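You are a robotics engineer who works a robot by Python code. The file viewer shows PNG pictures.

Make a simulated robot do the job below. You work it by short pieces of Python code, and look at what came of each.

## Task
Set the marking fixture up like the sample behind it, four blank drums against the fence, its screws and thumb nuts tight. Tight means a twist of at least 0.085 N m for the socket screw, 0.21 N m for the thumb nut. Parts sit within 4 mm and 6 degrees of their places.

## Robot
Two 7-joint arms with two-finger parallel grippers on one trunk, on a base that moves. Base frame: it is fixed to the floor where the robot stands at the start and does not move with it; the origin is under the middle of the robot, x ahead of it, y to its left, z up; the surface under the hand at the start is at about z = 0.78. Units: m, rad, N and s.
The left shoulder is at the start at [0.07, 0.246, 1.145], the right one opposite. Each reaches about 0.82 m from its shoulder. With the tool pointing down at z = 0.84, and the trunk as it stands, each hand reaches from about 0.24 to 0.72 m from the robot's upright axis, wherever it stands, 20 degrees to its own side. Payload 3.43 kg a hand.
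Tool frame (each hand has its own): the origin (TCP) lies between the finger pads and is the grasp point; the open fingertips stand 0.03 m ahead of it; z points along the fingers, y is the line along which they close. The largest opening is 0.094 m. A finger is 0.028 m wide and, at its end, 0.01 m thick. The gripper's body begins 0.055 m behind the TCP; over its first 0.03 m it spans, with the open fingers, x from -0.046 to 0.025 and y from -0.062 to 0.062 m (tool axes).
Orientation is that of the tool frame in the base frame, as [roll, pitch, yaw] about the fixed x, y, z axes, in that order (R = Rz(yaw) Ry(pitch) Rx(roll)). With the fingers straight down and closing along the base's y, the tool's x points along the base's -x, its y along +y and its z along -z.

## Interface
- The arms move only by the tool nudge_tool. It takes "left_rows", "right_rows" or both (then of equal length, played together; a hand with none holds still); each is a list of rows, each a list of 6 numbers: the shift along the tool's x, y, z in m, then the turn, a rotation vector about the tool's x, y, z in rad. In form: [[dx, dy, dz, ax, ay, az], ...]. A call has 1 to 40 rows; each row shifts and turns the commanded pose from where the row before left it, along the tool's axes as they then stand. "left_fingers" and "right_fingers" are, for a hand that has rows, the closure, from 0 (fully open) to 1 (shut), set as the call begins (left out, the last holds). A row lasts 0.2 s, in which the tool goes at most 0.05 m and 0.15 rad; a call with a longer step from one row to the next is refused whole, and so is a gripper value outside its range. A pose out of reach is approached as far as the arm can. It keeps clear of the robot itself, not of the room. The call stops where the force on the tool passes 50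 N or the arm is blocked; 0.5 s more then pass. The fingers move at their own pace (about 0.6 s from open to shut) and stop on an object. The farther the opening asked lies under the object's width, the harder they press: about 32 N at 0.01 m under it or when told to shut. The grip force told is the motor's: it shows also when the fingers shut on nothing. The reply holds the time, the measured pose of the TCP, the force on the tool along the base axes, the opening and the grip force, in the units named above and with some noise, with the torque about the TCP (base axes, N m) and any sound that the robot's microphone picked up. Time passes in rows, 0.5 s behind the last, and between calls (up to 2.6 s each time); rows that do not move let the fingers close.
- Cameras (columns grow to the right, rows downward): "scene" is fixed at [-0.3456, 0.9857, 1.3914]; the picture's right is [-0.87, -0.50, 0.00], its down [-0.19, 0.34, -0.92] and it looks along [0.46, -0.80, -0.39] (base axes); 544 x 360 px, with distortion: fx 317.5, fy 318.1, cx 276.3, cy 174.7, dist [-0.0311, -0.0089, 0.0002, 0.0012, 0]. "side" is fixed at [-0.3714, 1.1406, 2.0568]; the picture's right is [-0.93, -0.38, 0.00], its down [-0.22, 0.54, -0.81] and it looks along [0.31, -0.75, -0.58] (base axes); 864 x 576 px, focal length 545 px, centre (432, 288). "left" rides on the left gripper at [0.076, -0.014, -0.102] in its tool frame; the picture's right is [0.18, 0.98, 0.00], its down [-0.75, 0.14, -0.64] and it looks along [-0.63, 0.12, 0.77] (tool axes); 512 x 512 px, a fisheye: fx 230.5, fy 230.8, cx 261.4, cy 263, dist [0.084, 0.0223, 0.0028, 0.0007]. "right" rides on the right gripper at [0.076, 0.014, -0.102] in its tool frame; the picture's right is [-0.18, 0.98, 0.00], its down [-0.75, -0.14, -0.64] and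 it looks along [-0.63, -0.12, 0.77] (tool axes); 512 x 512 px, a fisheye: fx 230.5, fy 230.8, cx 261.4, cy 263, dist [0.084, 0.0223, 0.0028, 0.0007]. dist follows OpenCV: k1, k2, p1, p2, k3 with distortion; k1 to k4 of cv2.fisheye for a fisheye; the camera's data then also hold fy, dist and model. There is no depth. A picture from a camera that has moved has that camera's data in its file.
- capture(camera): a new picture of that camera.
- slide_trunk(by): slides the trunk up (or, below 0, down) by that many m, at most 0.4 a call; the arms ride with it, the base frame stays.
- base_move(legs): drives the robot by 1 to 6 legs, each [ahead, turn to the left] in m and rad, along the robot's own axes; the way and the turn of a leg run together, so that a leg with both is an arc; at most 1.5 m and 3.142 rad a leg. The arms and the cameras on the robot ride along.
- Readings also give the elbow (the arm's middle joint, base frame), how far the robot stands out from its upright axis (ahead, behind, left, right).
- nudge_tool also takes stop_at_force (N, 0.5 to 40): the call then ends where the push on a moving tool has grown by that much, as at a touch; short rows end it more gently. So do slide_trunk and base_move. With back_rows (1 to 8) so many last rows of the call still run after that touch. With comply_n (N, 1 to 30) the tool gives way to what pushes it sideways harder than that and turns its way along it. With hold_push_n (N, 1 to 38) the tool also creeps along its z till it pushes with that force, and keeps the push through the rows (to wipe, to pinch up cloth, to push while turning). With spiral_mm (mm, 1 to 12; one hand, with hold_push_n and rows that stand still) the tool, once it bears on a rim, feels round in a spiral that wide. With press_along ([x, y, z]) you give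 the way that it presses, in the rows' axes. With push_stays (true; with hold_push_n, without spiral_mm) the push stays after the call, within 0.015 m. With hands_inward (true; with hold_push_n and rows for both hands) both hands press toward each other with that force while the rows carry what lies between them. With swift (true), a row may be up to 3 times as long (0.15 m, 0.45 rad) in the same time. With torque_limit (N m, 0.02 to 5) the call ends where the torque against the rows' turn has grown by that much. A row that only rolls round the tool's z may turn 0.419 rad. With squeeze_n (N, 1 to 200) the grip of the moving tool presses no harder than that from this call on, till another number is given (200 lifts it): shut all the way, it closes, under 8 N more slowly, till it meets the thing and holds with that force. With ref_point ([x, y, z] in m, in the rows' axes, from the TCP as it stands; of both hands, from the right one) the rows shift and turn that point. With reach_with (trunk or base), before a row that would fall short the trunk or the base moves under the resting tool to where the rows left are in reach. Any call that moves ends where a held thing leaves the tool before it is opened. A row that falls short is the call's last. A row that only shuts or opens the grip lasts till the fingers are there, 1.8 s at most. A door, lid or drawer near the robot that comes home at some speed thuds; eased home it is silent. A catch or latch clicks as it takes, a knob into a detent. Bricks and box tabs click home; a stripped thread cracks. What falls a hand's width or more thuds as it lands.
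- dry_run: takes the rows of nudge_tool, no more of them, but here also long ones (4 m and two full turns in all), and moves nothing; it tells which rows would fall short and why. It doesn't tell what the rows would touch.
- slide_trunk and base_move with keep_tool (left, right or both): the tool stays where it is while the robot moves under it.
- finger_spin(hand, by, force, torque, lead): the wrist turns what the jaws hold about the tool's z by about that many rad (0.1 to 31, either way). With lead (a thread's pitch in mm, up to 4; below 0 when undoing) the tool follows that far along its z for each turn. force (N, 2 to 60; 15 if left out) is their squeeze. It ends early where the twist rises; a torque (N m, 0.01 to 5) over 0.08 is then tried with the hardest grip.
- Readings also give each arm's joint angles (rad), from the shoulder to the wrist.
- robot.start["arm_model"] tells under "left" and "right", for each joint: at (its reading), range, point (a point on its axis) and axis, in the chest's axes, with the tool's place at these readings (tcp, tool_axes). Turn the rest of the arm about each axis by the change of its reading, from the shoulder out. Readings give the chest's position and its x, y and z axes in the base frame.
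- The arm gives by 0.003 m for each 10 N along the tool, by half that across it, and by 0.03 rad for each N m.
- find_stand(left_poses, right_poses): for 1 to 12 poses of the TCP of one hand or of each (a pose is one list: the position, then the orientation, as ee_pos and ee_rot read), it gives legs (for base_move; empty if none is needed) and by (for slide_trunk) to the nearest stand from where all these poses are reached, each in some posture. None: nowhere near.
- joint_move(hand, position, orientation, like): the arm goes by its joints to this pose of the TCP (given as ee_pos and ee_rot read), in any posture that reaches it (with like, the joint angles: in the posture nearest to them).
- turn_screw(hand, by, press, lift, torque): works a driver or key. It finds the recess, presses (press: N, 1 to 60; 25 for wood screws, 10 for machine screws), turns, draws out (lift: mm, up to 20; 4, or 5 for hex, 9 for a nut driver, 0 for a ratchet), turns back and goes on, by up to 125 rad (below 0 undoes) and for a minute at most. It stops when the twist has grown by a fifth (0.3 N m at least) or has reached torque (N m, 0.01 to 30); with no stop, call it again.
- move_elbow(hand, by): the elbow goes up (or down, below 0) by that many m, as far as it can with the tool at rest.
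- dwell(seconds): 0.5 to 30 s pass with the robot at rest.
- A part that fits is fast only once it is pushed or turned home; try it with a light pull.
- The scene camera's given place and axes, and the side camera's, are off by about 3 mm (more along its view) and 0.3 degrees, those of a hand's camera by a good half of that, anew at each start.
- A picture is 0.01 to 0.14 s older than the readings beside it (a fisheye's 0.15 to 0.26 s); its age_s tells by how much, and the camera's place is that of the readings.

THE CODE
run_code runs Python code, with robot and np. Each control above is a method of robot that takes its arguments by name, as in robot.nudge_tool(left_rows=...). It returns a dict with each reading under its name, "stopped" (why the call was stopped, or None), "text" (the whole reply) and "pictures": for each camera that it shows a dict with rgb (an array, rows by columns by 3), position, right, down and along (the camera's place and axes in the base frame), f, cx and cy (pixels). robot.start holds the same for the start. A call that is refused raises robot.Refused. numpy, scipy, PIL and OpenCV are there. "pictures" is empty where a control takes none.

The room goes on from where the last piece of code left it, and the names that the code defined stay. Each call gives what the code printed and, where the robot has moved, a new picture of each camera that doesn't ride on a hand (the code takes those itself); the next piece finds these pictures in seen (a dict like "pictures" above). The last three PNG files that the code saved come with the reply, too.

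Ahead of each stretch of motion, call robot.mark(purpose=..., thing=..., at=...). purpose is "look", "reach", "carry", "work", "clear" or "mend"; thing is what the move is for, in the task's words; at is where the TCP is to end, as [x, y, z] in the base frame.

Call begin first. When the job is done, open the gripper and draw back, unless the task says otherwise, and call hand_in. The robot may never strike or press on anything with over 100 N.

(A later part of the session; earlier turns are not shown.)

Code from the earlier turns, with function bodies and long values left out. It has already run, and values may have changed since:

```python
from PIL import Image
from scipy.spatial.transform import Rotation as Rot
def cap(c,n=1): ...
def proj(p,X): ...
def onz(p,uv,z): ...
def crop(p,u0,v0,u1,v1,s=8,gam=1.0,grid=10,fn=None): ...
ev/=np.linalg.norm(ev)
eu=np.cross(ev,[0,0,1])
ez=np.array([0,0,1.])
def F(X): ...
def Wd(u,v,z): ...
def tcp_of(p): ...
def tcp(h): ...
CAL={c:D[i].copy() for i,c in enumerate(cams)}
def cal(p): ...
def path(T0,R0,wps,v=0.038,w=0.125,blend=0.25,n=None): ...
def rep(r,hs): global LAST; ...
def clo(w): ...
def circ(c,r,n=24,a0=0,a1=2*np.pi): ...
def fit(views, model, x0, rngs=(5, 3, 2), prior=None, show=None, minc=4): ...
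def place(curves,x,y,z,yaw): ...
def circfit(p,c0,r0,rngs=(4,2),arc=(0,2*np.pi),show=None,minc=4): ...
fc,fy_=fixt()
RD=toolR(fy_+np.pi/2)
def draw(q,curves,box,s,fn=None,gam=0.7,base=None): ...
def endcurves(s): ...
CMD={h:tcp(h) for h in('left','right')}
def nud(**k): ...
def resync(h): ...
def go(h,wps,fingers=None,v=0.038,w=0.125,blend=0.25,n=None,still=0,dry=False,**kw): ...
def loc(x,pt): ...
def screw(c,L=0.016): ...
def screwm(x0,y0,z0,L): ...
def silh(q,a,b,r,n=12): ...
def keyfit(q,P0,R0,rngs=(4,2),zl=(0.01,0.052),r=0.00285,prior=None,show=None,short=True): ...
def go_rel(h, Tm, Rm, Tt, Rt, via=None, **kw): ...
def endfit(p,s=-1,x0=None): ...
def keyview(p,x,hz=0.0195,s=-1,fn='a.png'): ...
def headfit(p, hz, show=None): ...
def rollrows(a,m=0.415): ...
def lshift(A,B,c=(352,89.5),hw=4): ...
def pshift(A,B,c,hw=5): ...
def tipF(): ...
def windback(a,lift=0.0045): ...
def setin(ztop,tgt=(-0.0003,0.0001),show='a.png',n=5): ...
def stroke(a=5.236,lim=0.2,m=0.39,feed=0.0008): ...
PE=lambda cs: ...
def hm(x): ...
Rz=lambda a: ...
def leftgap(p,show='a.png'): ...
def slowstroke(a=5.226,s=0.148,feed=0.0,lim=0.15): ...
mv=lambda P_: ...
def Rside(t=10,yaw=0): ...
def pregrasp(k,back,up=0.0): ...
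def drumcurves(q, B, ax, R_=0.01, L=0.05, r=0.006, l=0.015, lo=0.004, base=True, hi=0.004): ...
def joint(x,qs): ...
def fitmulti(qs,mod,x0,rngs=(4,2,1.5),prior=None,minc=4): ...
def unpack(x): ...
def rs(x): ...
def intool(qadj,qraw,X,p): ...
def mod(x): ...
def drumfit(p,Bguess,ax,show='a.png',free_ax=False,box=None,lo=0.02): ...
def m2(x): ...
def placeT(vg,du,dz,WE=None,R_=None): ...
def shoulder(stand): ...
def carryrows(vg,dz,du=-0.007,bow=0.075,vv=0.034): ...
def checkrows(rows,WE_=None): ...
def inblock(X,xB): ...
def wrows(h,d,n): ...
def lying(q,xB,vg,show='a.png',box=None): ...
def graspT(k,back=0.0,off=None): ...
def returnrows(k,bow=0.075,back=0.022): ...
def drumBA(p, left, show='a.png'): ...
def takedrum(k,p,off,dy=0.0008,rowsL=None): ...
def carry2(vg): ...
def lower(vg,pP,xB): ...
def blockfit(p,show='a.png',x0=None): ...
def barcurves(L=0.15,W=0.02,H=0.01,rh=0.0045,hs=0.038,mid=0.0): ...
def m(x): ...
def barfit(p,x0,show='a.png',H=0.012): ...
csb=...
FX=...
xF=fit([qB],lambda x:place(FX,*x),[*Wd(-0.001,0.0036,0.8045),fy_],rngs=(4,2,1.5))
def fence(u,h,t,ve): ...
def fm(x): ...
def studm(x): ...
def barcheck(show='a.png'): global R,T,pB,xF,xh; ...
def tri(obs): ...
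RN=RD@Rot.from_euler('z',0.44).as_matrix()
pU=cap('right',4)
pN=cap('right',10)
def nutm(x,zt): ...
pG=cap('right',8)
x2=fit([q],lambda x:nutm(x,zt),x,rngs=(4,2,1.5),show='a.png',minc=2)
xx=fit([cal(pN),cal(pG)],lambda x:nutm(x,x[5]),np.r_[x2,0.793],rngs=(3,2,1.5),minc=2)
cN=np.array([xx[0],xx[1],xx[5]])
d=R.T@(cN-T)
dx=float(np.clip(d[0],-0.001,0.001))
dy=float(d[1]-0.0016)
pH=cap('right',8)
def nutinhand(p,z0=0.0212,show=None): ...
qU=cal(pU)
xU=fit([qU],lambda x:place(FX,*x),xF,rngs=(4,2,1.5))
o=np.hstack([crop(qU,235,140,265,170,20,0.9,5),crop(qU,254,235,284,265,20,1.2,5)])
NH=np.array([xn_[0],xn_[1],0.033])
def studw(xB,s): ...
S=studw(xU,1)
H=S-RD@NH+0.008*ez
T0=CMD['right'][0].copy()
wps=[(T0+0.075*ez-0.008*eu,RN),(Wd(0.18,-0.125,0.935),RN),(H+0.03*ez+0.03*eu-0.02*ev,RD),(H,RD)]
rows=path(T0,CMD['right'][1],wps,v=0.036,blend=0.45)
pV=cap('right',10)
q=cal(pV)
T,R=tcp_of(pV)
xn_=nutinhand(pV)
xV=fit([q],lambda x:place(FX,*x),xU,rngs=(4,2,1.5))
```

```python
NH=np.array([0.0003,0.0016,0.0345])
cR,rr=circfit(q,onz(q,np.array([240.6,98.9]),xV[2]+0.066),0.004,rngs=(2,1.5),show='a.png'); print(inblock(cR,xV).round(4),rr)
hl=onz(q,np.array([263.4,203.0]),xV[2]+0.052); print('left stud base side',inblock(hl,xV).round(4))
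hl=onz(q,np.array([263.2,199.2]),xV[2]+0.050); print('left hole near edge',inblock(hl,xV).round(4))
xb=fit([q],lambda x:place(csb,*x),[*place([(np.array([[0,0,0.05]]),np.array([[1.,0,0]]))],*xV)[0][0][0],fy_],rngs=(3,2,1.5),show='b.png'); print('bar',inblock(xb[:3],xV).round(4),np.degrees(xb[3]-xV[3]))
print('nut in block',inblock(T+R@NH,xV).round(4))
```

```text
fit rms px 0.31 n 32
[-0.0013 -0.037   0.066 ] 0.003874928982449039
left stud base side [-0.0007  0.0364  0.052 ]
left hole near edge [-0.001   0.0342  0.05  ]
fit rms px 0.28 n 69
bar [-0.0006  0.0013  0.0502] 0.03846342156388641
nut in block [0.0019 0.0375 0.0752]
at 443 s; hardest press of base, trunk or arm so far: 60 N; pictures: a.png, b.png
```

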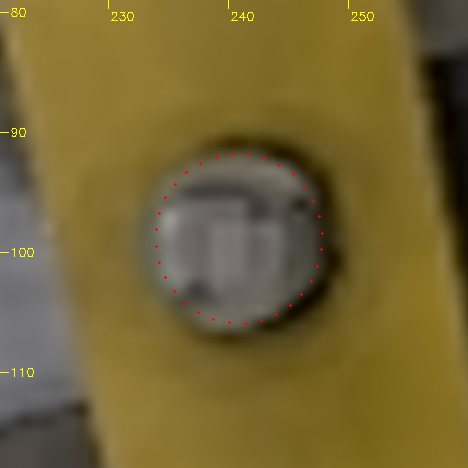

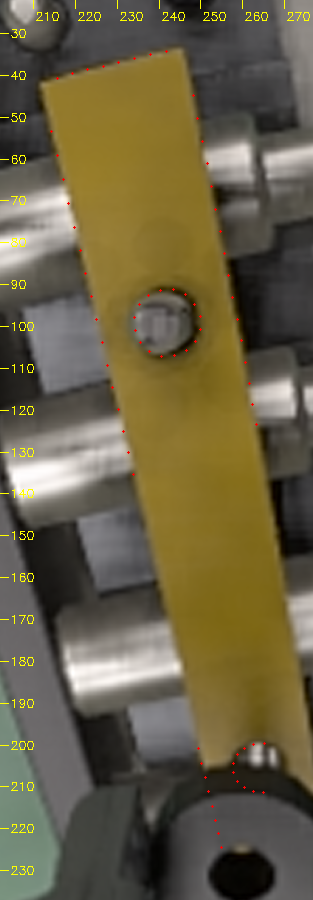

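```python
def studcheck(s,NH,z_extra=None):
    global pV,xV,T,R
    pV=cap('right',10); q=cal(pV); T,R=tcp_of(pV)
    xV=fit([q],lambda x:place(FX,*x),xV,rngs=(4,2,1.5))
    P=lambda u,v,z: place([(np.array([[u,v,z]]),np.array([[1.,0,0]]))],*xV)[0][0][0]
    xb=fit([q],lambda x:place(csb,*x),[*P(-0.0006,0.0012,0.05),fy_],rngs=(3,2,1.5)); print('block',F(xV[:3]).round(4),'bar',inblock(xb[:3],xV).round(4))
    cR=None
    if s>0:
        cR,rr=circfit(q,P(-0.0012,-0.037,0.066),0.0039,rngs=(2,1.5)); print('right stud',inblock(cR,xV).round(4),rr)
    n=inblock(T+R@NH,xV); print('nut in block',n.round(4))
    return n,cR
d=-0.0030*eu+0.0015*ev-0.0035*ez
robot.mark(purpose='carry',thing='thumb nut',at=[float(a) for a in T+d-0.006*ez])
tgt=T+d
r=go('right',[(CMD['right'][0]+d+0.6*(T-CMD['right'][0])*np.array([0,0,1]),RD)],n=2,still=2)
n,cR=studcheck(1,NH)
crop(pV,225,175,295,255,12,0.6,10,'b.png')
```

```text
t=443.8 stopped=None
 right F=[-0.0041  0.043   0.909 ] z=[-0.002 -0.002 -1.   ] x=[-0.003 -1.     0.002] f=[-1.  -0.2  0.5] tq=[-0.01, -0.01, -0.04] w=0.0263 grip=32.1 q=[1.25, 0.766, 1.744, 2.18, -1.103, -2.042, 1.058]
  >> right joints allow a turn about the tool's z of: [2.094, -4.363]
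  >> hardest press of base, trunk or arm so far: 60 N
  >> stops so far: 1
  err right [-0.6  1.4  0.3] [-2.   2.2  3.6]
fit rms px 0.27 n 108
fit rms px 0.45 n 74
block [-0.0034  0.0024  0.804 ] bar [-0.0001  0.0011  0.0505]
fit rms px 0.44 n 32
right stud [-0.0013 -0.0371  0.066 ] 0.0038009755347431047
nut in block [-0.0024  0.0403  0.0705]
at 444 s; hardest press of base, trunk or arm so far: 60 N; pictures: scene, side, b.png
```

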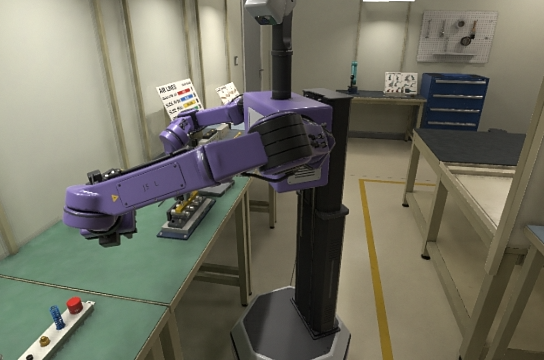

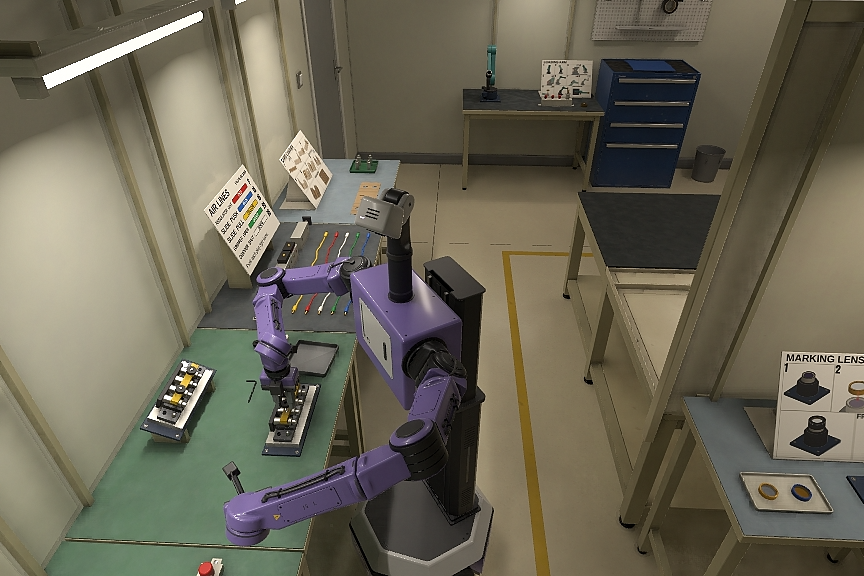

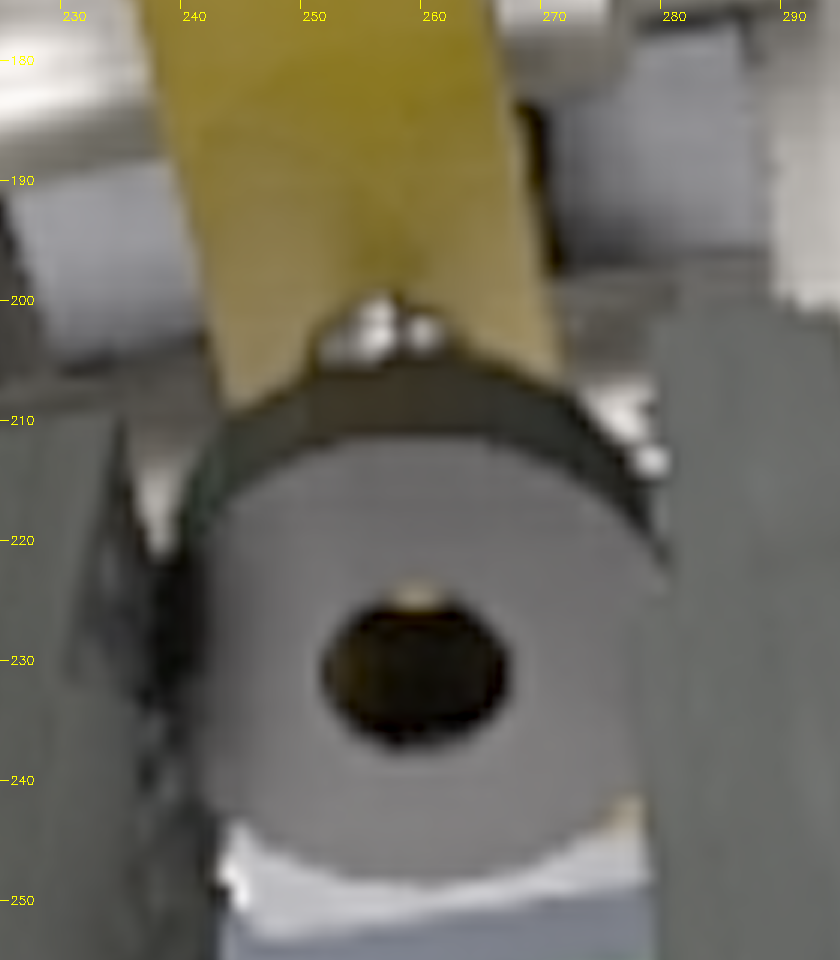

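```python
robot.mark(purpose='carry',thing='thumb nut',at=[float(a) for a in T+0.0011*eu-0.0011*ev-0.005*ez])
rows=wrows('right',0.0011*eu-0.0011*ev,1)+wrows('right',-0.012*ez,8)
r=nud(right_rows=rows,stop_at_force=4)
n,cR=studcheck(1,NH)
crop(pV,225,175,295,255,12,0.6,10,'b.png')
```

```text
t=445.7 stopped=stopped in row 7 (right hand): the force on the tool changed by as much as was asked; the commanded pose now lies on the row's line, as far along as the tool got
 right F=[-0.0017  0.042   0.9037] z=[ 0.001 -0.001 -1.   ] x=[-0.002 -1.     0.001] f=[3.  0.2 1.1] tq=[0.06, -0.12, 0.02] w=0.0263 grip=31.8 q=[1.246, 0.77, 1.738, 2.176, -1.121, -2.03, 1.047]
  >> right joints allow a turn about the tool's z of: [2.094, -4.363]
  >> hardest press of base, trunk or arm so far: 60 N
  >> stops so far: 1
  >> stopped in row 7 (right hand): the force on the tool changed by as much as was asked; the commanded pose now lies on the row's line, as far along as the tool got
  err right [1.  0.8 6.9] [1.8 0.9 2.1]
fit rms px 0.22 n 104
fit rms px 0.3 n 69
block [-0.0019  0.0017  0.8034] bar [-0.0007  0.0012  0.0499]
fit rms px 0.28 n 32
right stud [-0.0014 -0.0371  0.066 ] 0.004064931147042584
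nut in block [-0.0013  0.0399  0.0658]
at 446 s; hardest press of base, trunk or arm so far: 60 N; pictures: scene, side, b.png
```

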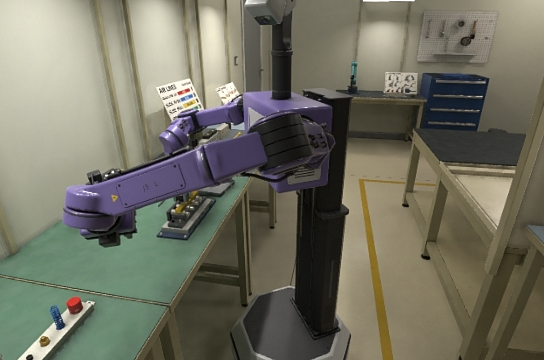

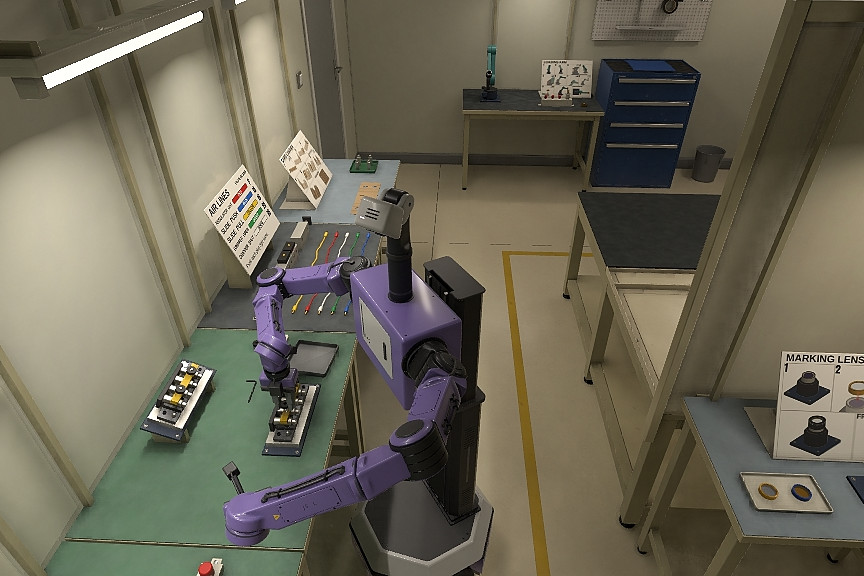

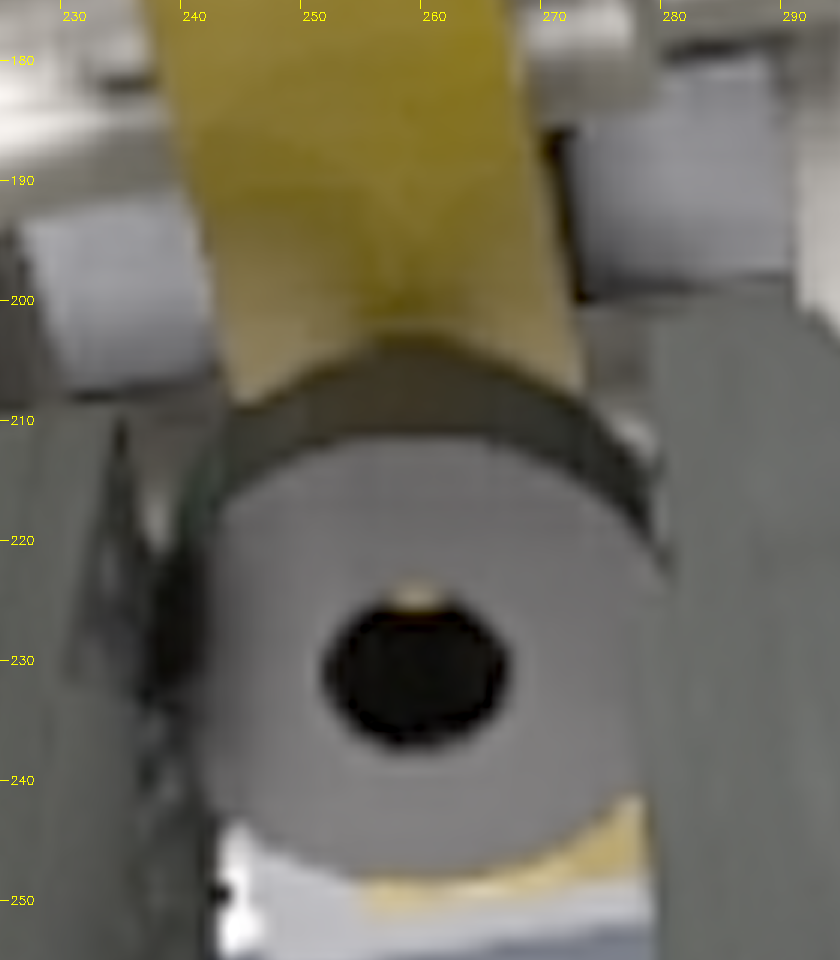

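```python
robot.mark(purpose='work',thing='thumb nut',at=[float(a) for a in T-0.001*ez])
rows=wrows('right',0.0005*eu,1)+[[0.]*6]+rollrows(1.6)
r=nud(right_rows=rows,hold_push_n=5)
resync('right')
pW=cap('right',8); print(nutinhand(pW).round(4))
crop(pW,190,120,330,270,6,0.6,10,'b.png')
```

```text
t=447.7 stopped=None
 right F=[-4.000e-04  4.020e-02  9.004e-01] z=[ 0.012 -0.003 -1.   ] x=[-1.     0.024 -0.012] f=[ 6.7 -1.6  0.4] tq=[0.0, -0.2, -0.03] w=0.0263 grip=32.0 q=[1.553, 0.773, 1.424, 2.176, -1.141, -1.752, 2.534]
  >> right joints allow a turn about the tool's z of: [0.524, -5.934]
  >> hardest press of base, trunk or arm so far: 60 N
  >> stops so far: 1
  err right [ 0.8 -1.8 -3.4] [  1.7 -12.1  -5.7]
fit rms px 0.34 n 75
[0.0001 0.0014 0.0213 0.0051 0.0093]
at 448 s; hardest press of base, trunk or arm so far: 60 N; pictures: scene, side, b.png
```

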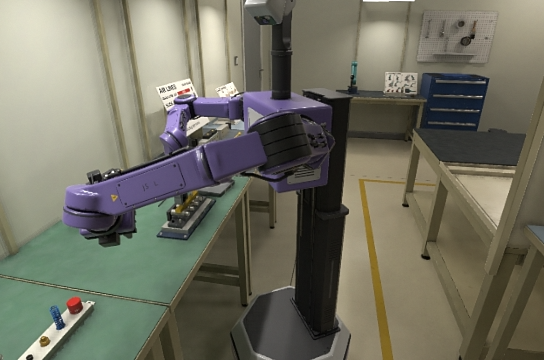

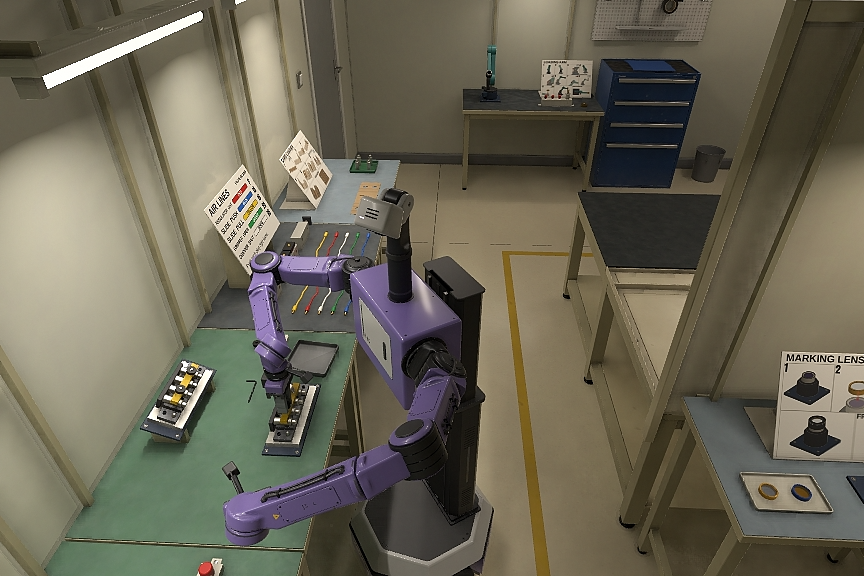

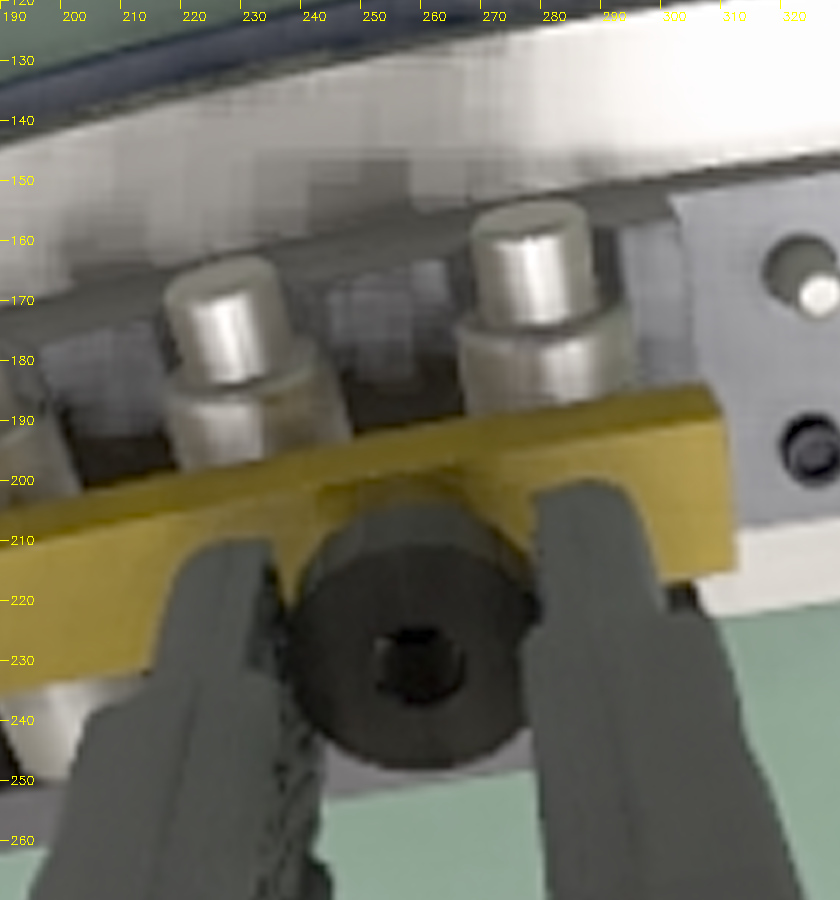

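```python
T,R=tcp('right')
robot.mark(purpose='work',thing='thumb nut',at=[float(a) for a in T-0.002*ez])
r=robot.finger_spin(hand='right',by=9.0,force=15,torque=0.35,lead=1.25); rep(r,['right']); resync('right')
pW2=cap('right',8); print(nutinhand(pW2).round(4))
crop(pW2,190,120,330,270,6,0.6,10,'b.png')
```

```text
t=483.7 stopped=None
 right F=[-2.000e-04  3.830e-02  8.973e-01] z=[ 0.006  0.011 -1.   ] x=[-0.922 -0.388 -0.009] f=[-0.2 -0.8  1.1] tq=[-0.04, 0.01, -0.01] w=0.0414 grip=0.0 q=[2.642, -0.168, 0.38, 2.185, 0.03, -0.492, 0.784]
  >> hardest press of base, trunk or arm so far: 60 N
  >> stops so far: 1
  >> fingers rolled: 9.006
  >> strokes: 4
fit rms px 0.26 n 73
[-0.0022  0.0017  0.028   0.003   0.0092]
at 484 s; hardest press of base, trunk or arm so far: 60 N; pictures: scene, side, b.png
```

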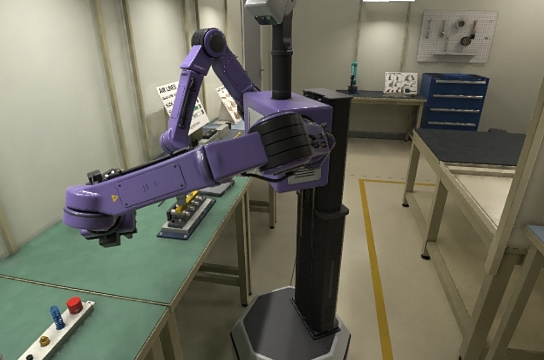

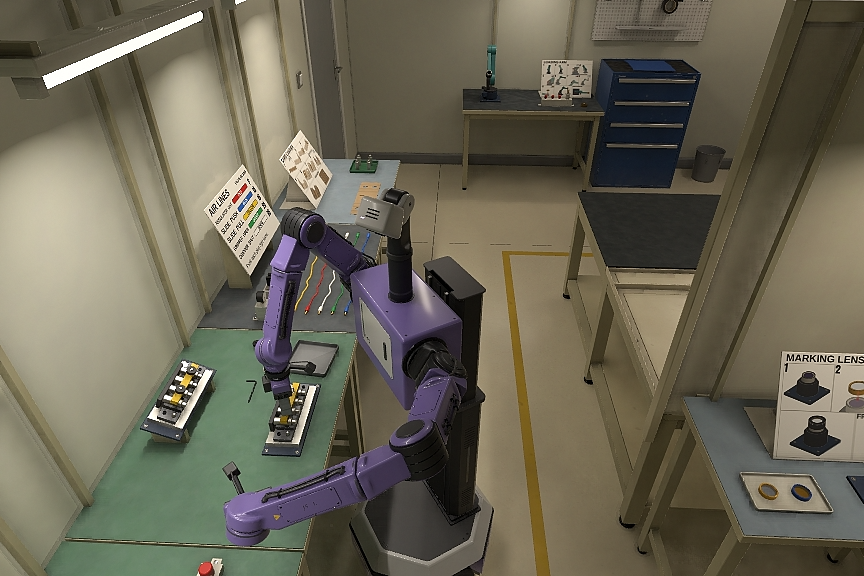

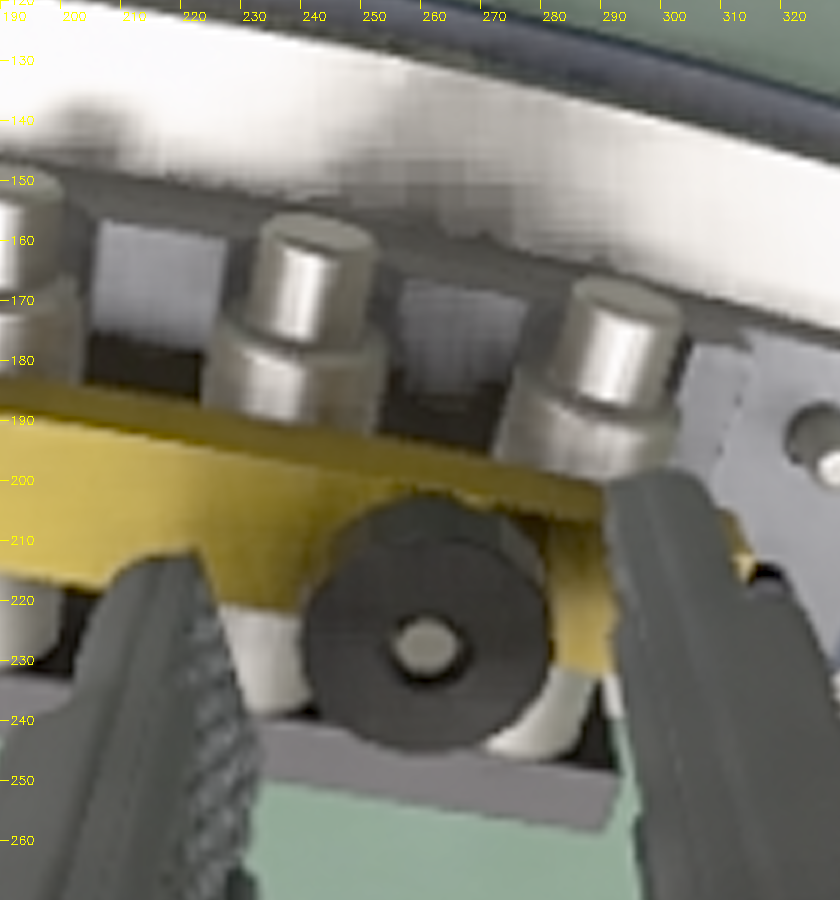

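```python
print(r['text'])
for j in robot.start['arm_model']['right']['joints'] if 'joints' in robot.start['arm_model']['right'] else robot.start['arm_model']['right']: print(j if not isinstance(j,dict) else (j.get('at'),j.get('range')))
q=cal(pW2); T,R=tcp_of(pW2)
ac=np.arctan2(*(q['position']-T)[[1,0]])
def nutm2(x): return [circ((x[0],x[1],x[2]),0.0139,40),circ((x[0],x[1],x[2]),0.0047,16),circ((x[0],x[1],x[2]-0.0091),0.0139,14,ac-0.9,ac+0.9)]
c0=T+R@np.array([-0.001,0.0017,0.026]); xk=fit([q],nutm2,c0,rngs=(3,2,1.5),minc=2,show='a.png'); print('nut top',F(xk).round(4),(R.T@(xk-T)).round(4))
for z in (0.870,0.872,0.874):
    cs_,rr=circfit(q,onz(q,np.array([261,227.7]),z),0.003,rngs=(2,1.5)); print('stud top',F(cs_).round(4),rr,(R.T@(cs_-T)).round(4))
pS=cap('side',8); pC=cap('scene',8); pL=cap('left',8)
ims=[]
for p in (pS,pC,pL):
    u,v=proj(cal(p) if p['cam'] in CAL else p,Wd(0.0,0.038,0.865)); ims.append(crop(p,int(u)-22,int(v)-22,int(u)+22,int(v)+22,13,0.7,10))
Image.fromarray(np.hstack(ims)).save('c.png')
```

```text
time: 483.7
left_ee_pos: [0.2525, 0.6465, 1.0001]
left_ee_rot: [-3.139, -0.79, -0.772]
left_ft_force: [0.4, 0.4, 0.0]
left_mean force: [-0.17, -0.18, -0.13]
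left_torque: [0.0, -0.01, -0.01]
left_width: 0.022
left_finger_force: 0.2
left_joint angles: [2.164, 0.908, 0.691, 1.478, 0.073, -1.375, 1.89]
left_elbow: [-0.1042, 0.5493, 1.2323]
right_ee_pos: [0.4281, 0.3001, 0.8976]
right_ee_rot: [3.134, 0.008, -2.408]
right_ft_force: [0.1, -0.8, 1.1]
right_mean force: [-0.07, -0.21, 0.3]
right_torque: [-0.04, 0.01, -0.01]
right_width: 0.0414
right_finger_force: 0.0
right_joint angles: [2.642, -0.168, 0.38, 2.185, 0.03, -0.492, 0.784]
right_elbow: [0.3946, 0.1307, 1.3773]
trunk travel left (down, up): [-0.722, 0.118]
robot x, y, heading: [0.1041, 0.0711, 0.89]
stands out: [0.609, 0.272, 0.539, 0.309]
chest position: [0.1057, 0.0692, 1.1422]
chest axes: [[0.6268, 0.7791, -0.0001], [-0.7791, 0.6268, -0.0005], [-0.0003, 0.0004, 1.0]]
hardest press of base, trunk or arm so far: 60 N
stops so far: 1
fingers rolled: 9.006
strokes: 4
at
range
point
axis
slides
tcp
tool_axes
fit rms px 0.39 n 69
nut top [4.000e-04 4.100e-02 8.711e-01] [-0.0013  0.002   0.0263]
fit rms px 0.13 n 32
stud top [6.0e-04 4.1e-02 8.7e-01] 0.0030577238294573054 [-0.0015  0.0019  0.0273]
fit rms px 0.1 n 32
stud top [-6.00e-04  4.07e-02  8.72e-01] 0.0030053876141127056 [-0.0003  0.0022  0.0253]
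fit rms px 0.1 n 32
stud top [-0.0018  0.0404  0.874 ] 0.002951962200108007 [0.0009 0.0024 0.0233]
at 484 s; hardest press of base, trunk or arm so far: 60 N; pictures: a.png, c.png
```

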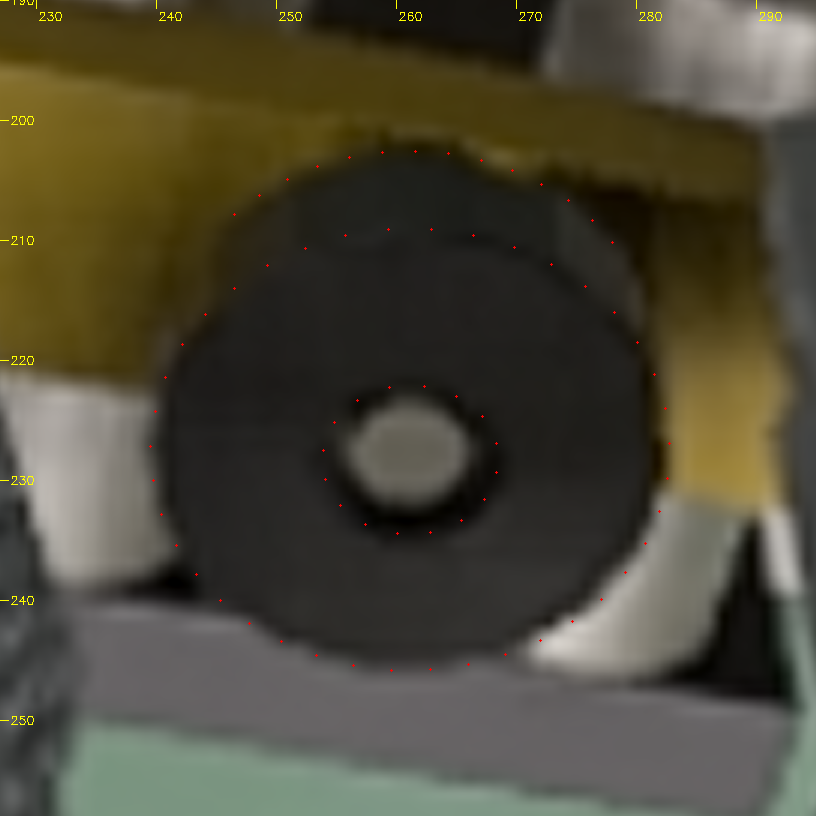

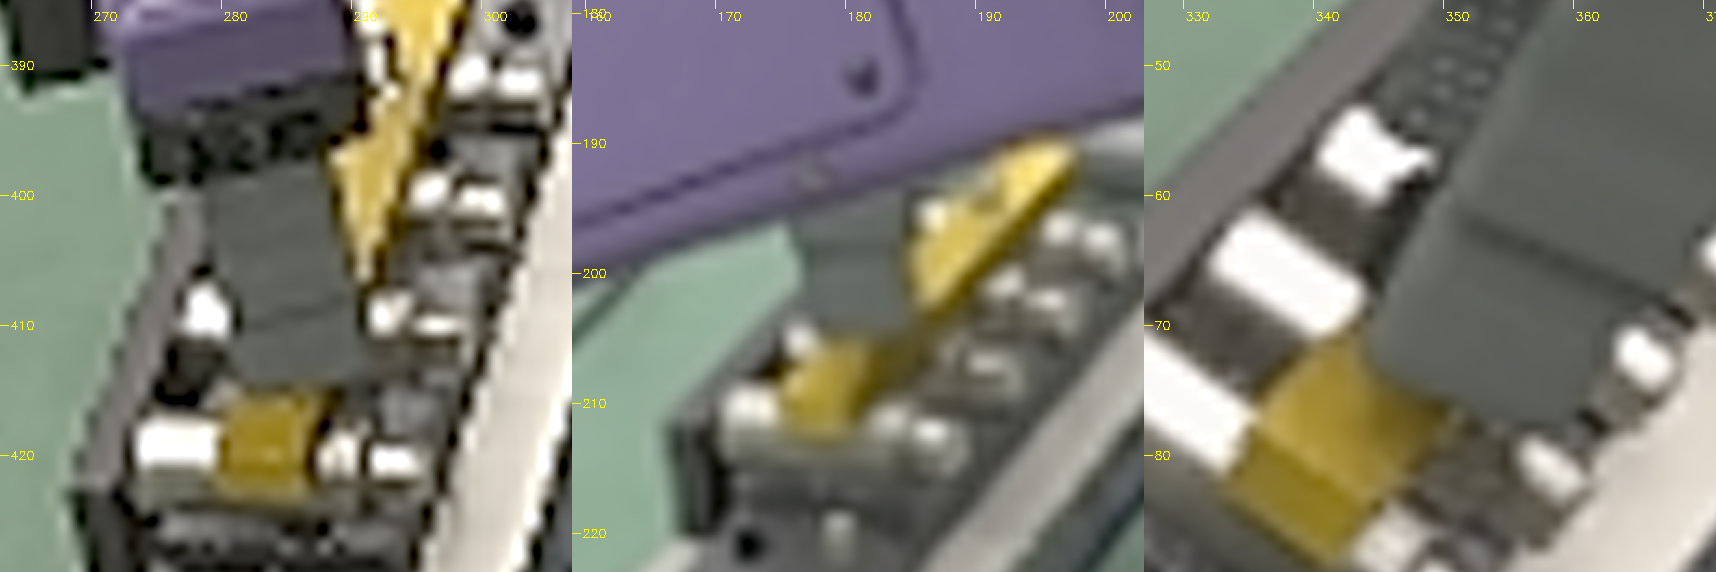

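```python
am=robot.start['arm_model']['right']; print(am['range'])
for a in (-5,-4,-3.5,-3,2,1.5):
    print(a,robot.dry_run(right_rows=rollrows(a))['text'])
print(robot.dry_run(right_rows=rollrows(-3.2)+rollrows(5.0))['text'])
```

```text
[[-1.15192, 2.96706], [-0.40143, 2.56563], [-2.56563, 2.56563], [0.03491, 2.51327], [-2.86234, 2.86234], [-2.86234, 2.86234], [-3.00197, 3.00197]]
-5 every row is in reach
-4 every row is in reach
-3.5 every row is in reach
-3 every row is in reach
2 every row is in reach
1.5 every row is in reach
every row is in reach
at 484 s; hardest press of base, trunk or arm so far: 60 N; pictures: scene, side
```

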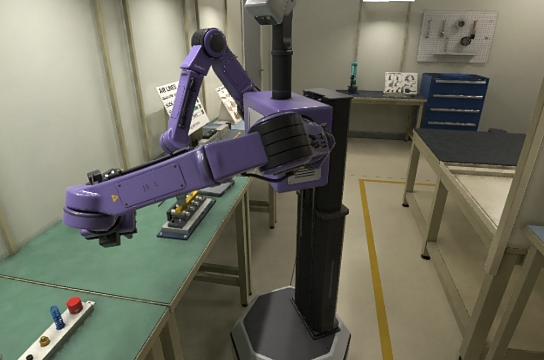

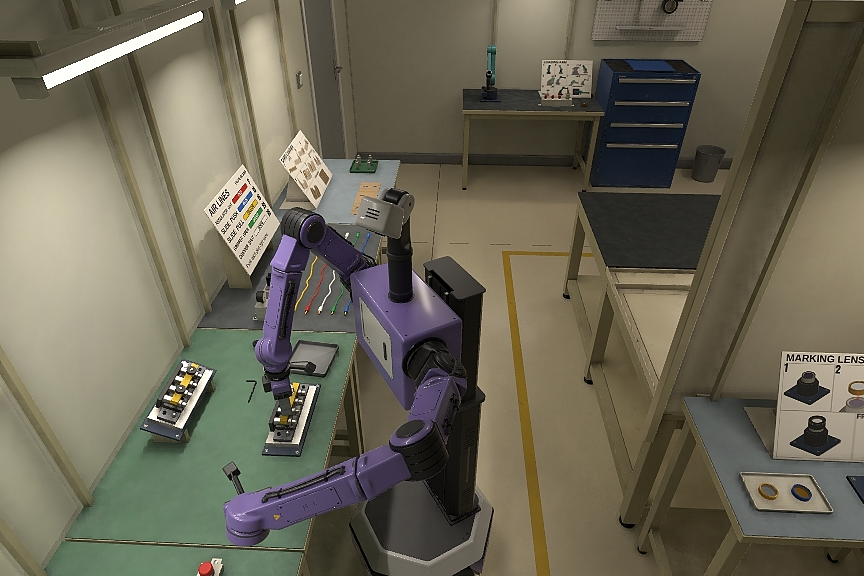

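```python
def stroke_back(a,shift=(0,0,0),opening=0.037,wait=2):
    rows=[[0.]*6]*max(wait-1,0)+[[float(shift[0]),float(shift[1]),float(shift[2]),0,0,0]]+rollrows(-a)
    return nud(right_rows=rows,right_fingers=clo(opening))
def stroke_fwd(a,w=0.0235,tl=0.10,m=0.415,wait=3):
    return nud(right_rows=[[0.]*6]*wait+rollrows(a,m),right_fingers=clo(w),torque_limit=tl)
T,R=tcp('right')
robot.mark(purpose='work',thing='thumb nut',at=[float(a) for a in T-0.008*ez])
r=stroke_back(3.0,(-0.0004,0.0004,0.0052),0.040,wait=1)
def nutlook(show='a.png',z0=0.021):
    global pK,ac
    pK=cap('right',8); q=cal(pK); T,R=tcp_of(pK); ac=np.arctan2(*(q['position']-T)[[1,0]])
    xk=fit([q],nutm2,T+R@np.array([0,0.0017,z0]),rngs=(4,2,1.5),minc=2); print('nut top',F(xk).round(4),'in tool',(R.T@(xk-T)).round(4))
    draw(q,nutm2(xk),(205,165,315,275),8,show,gam=0.6); return xk
xk=nutlook()
```

```text
t=486.2 stopped=None
 right F=[-7.000e-04  3.960e-02  8.928e-01] z=[-0.     0.009 -1.   ] x=[0.966 0.258 0.002] f=[-0.  -0.3  0.4] tq=[-0.03, 0.02, -0.01] w=0.0404 grip=0.0 q=[2.286, 0.408, 0.684, 2.176, -0.967, -0.939, -1.271]
  >> right joints allow a turn about the tool's z of: [3.665, -1.92]
  >> hardest press of base, trunk or arm so far: 60 N
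  >> stops so far: 1
  err right [-0.7  0.6  0.7] [-0.2 -6.1 -3.8]
fit rms px 0.32 n 69
nut top [-0.0014  0.0381  0.8711] in tool [-0.001   0.0014  0.0217]
at 486 s; hardest press of base, trunk or arm so far: 60 N; pictures: scene, side, a.png
```

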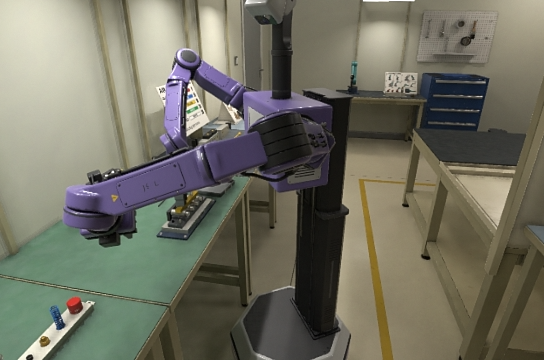

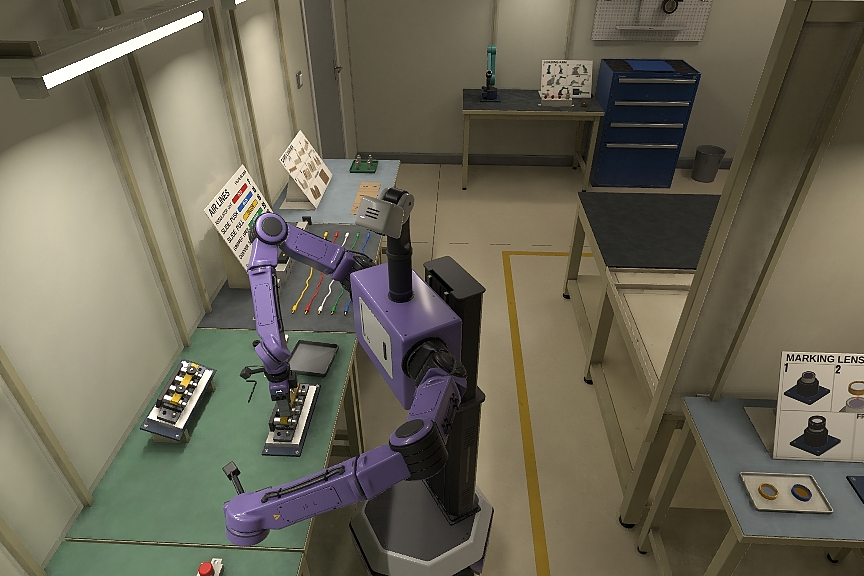

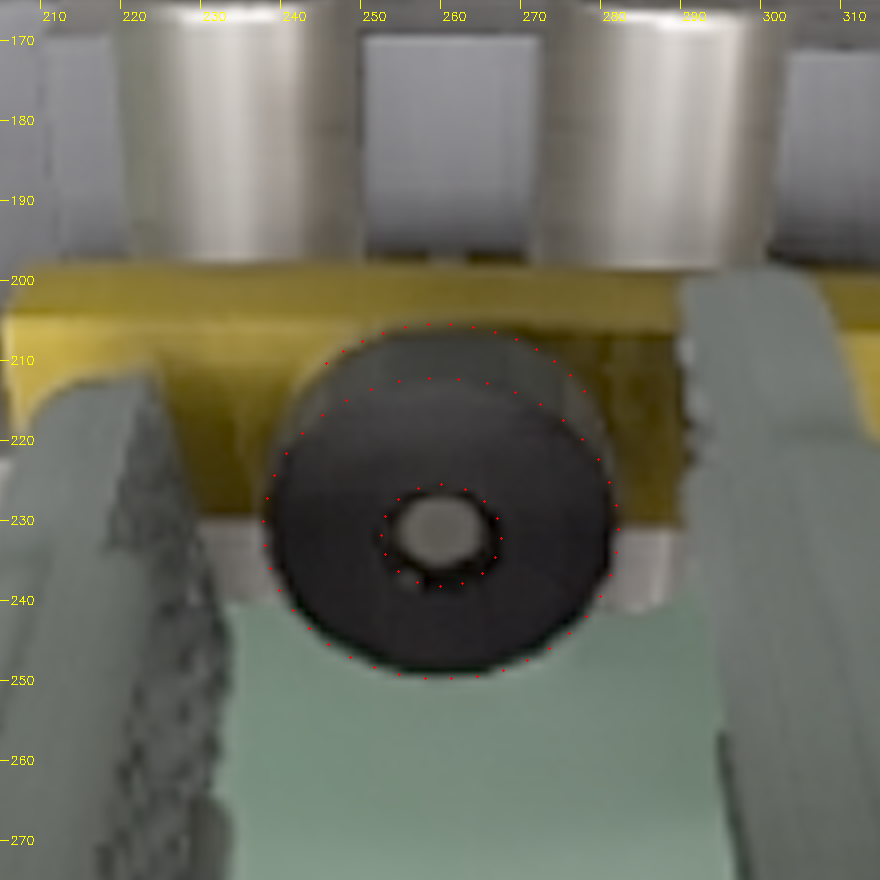

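```python
r=stroke_fwd(3.0)
xk=nutlook()
```

```text
t=489.4 stopped=None
 right F=[-0.001   0.0403  0.8932] z=[ 0.007  0.004 -1.   ] x=[-0.922 -0.386 -0.008] f=[-0.4  0.   1.3] tq=[-0.02, 0.01, 0.07] w=0.027 grip=11.0 q=[2.627, -0.182, 0.379, 2.178, 0.024, -0.48, 0.787]
  >> right joints allow a turn about the tool's z of: [0.698, -5.061]
  >> hardest press of base, trunk or arm so far: 60 N
  >> stops so far: 1
  err right [-0.7  1.1  0.8] [7.  0.  2.3]
fit rms px 0.47 n 69
nut top [-5.000e-04  4.230e-02  8.718e-01] in tool [-0.001   0.0016  0.0214]
at 489 s; hardest press of base, trunk or arm so far: 60 N; pictures: scene, side, a.png
```

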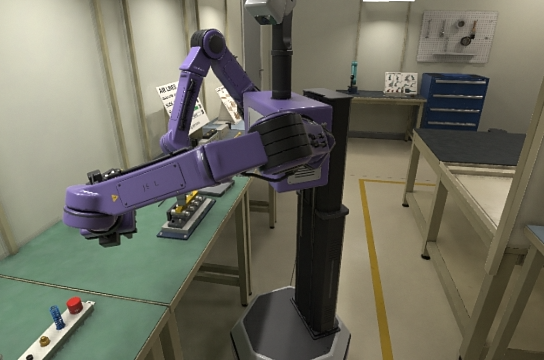

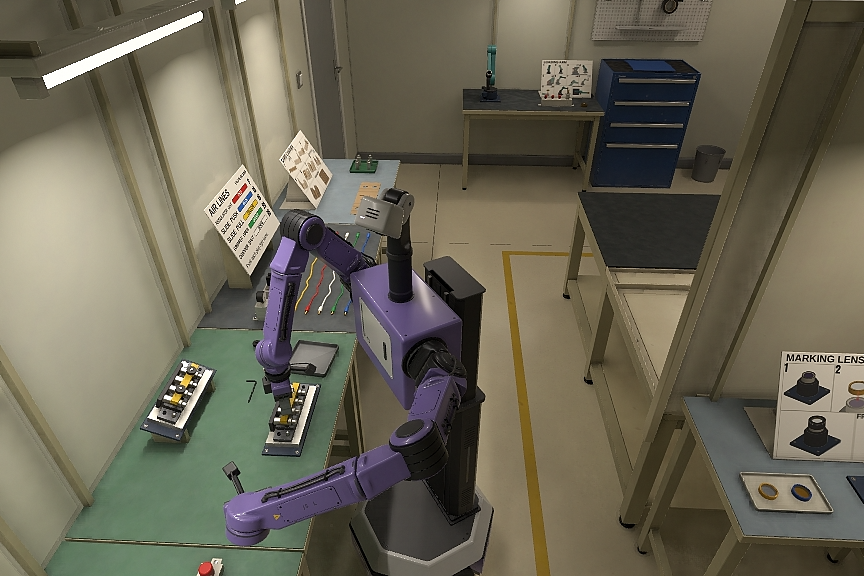

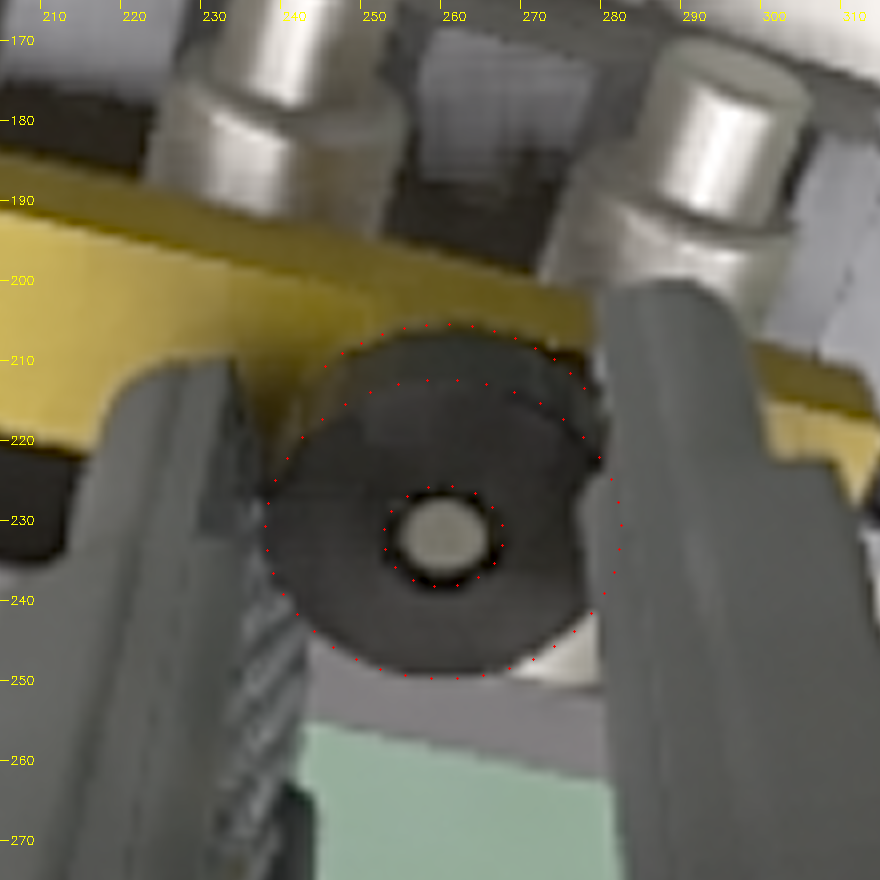

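```python
def recentre(dz):
    T,R=CMD['right']; d=AX-T; d[2]=-dz; return R.T@d
AX=Wd(-0.0005,0.0397,0)
r=stroke_back(4.3,recentre(0.0009))
xk=nutlook('b.png')
r=stroke_fwd(3.9)
xk=nutlook()
```

```text
t=493.4 stopped=None
 right F=[-8.000e-04  3.930e-02  8.913e-01] z=[ 0.006  0.006 -1.   ] x=[0.01  1.    0.006] f=[-0.2 -0.3  0.1] tq=[0.03, -0.01, -0.04] w=0.0374 grip=0.0 q=[2.107, 0.565, 0.853, 2.176, -1.08, -1.169, -2.423]
  >> right joints allow a turn about the tool's z of: [5.061, -0.698]
  >> hardest press of base, trunk or arm so far: 60 N
  >> stops so far: 1
  err right [-0.3 -0.4 -0.6] [-1.2 -3.  -3.5]
fit rms px 0.39 n 70
nut top [1.000e-04 3.830e-02 8.711e-01] in tool [-0.0011  0.0009  0.0202]
t=497.0 stopped=None
 right F=[0.     0.0399 0.8899] z=[ 0.002  0.004 -1.   ] x=[-0.701 -0.713 -0.004] f=[-2.9 -1.3  0.2] tq=[0.02, 0.05, 0.04] w=0.0267 grip=11.4 q=[2.581, -0.096, 0.407, 2.173, -0.202, -0.499, 0.585]
  >> right joints allow a turn about the tool's z of: [1.047, -4.538]
  >> hardest press of base, trunk or arm so far: 60 N
  >> stops so far: 1
  err right [ 0.7  0.3 -1.7] [1.4 5.5 5.8]
fit rms px 0.43 n 70
nut top [1.000e-04 4.200e-02 8.699e-01] in tool [-0.0014  0.0015  0.02  ]
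at 497 s; hardest press of base, trunk or arm so far: 60 N; pictures: scene, side, b.png, a.png
```

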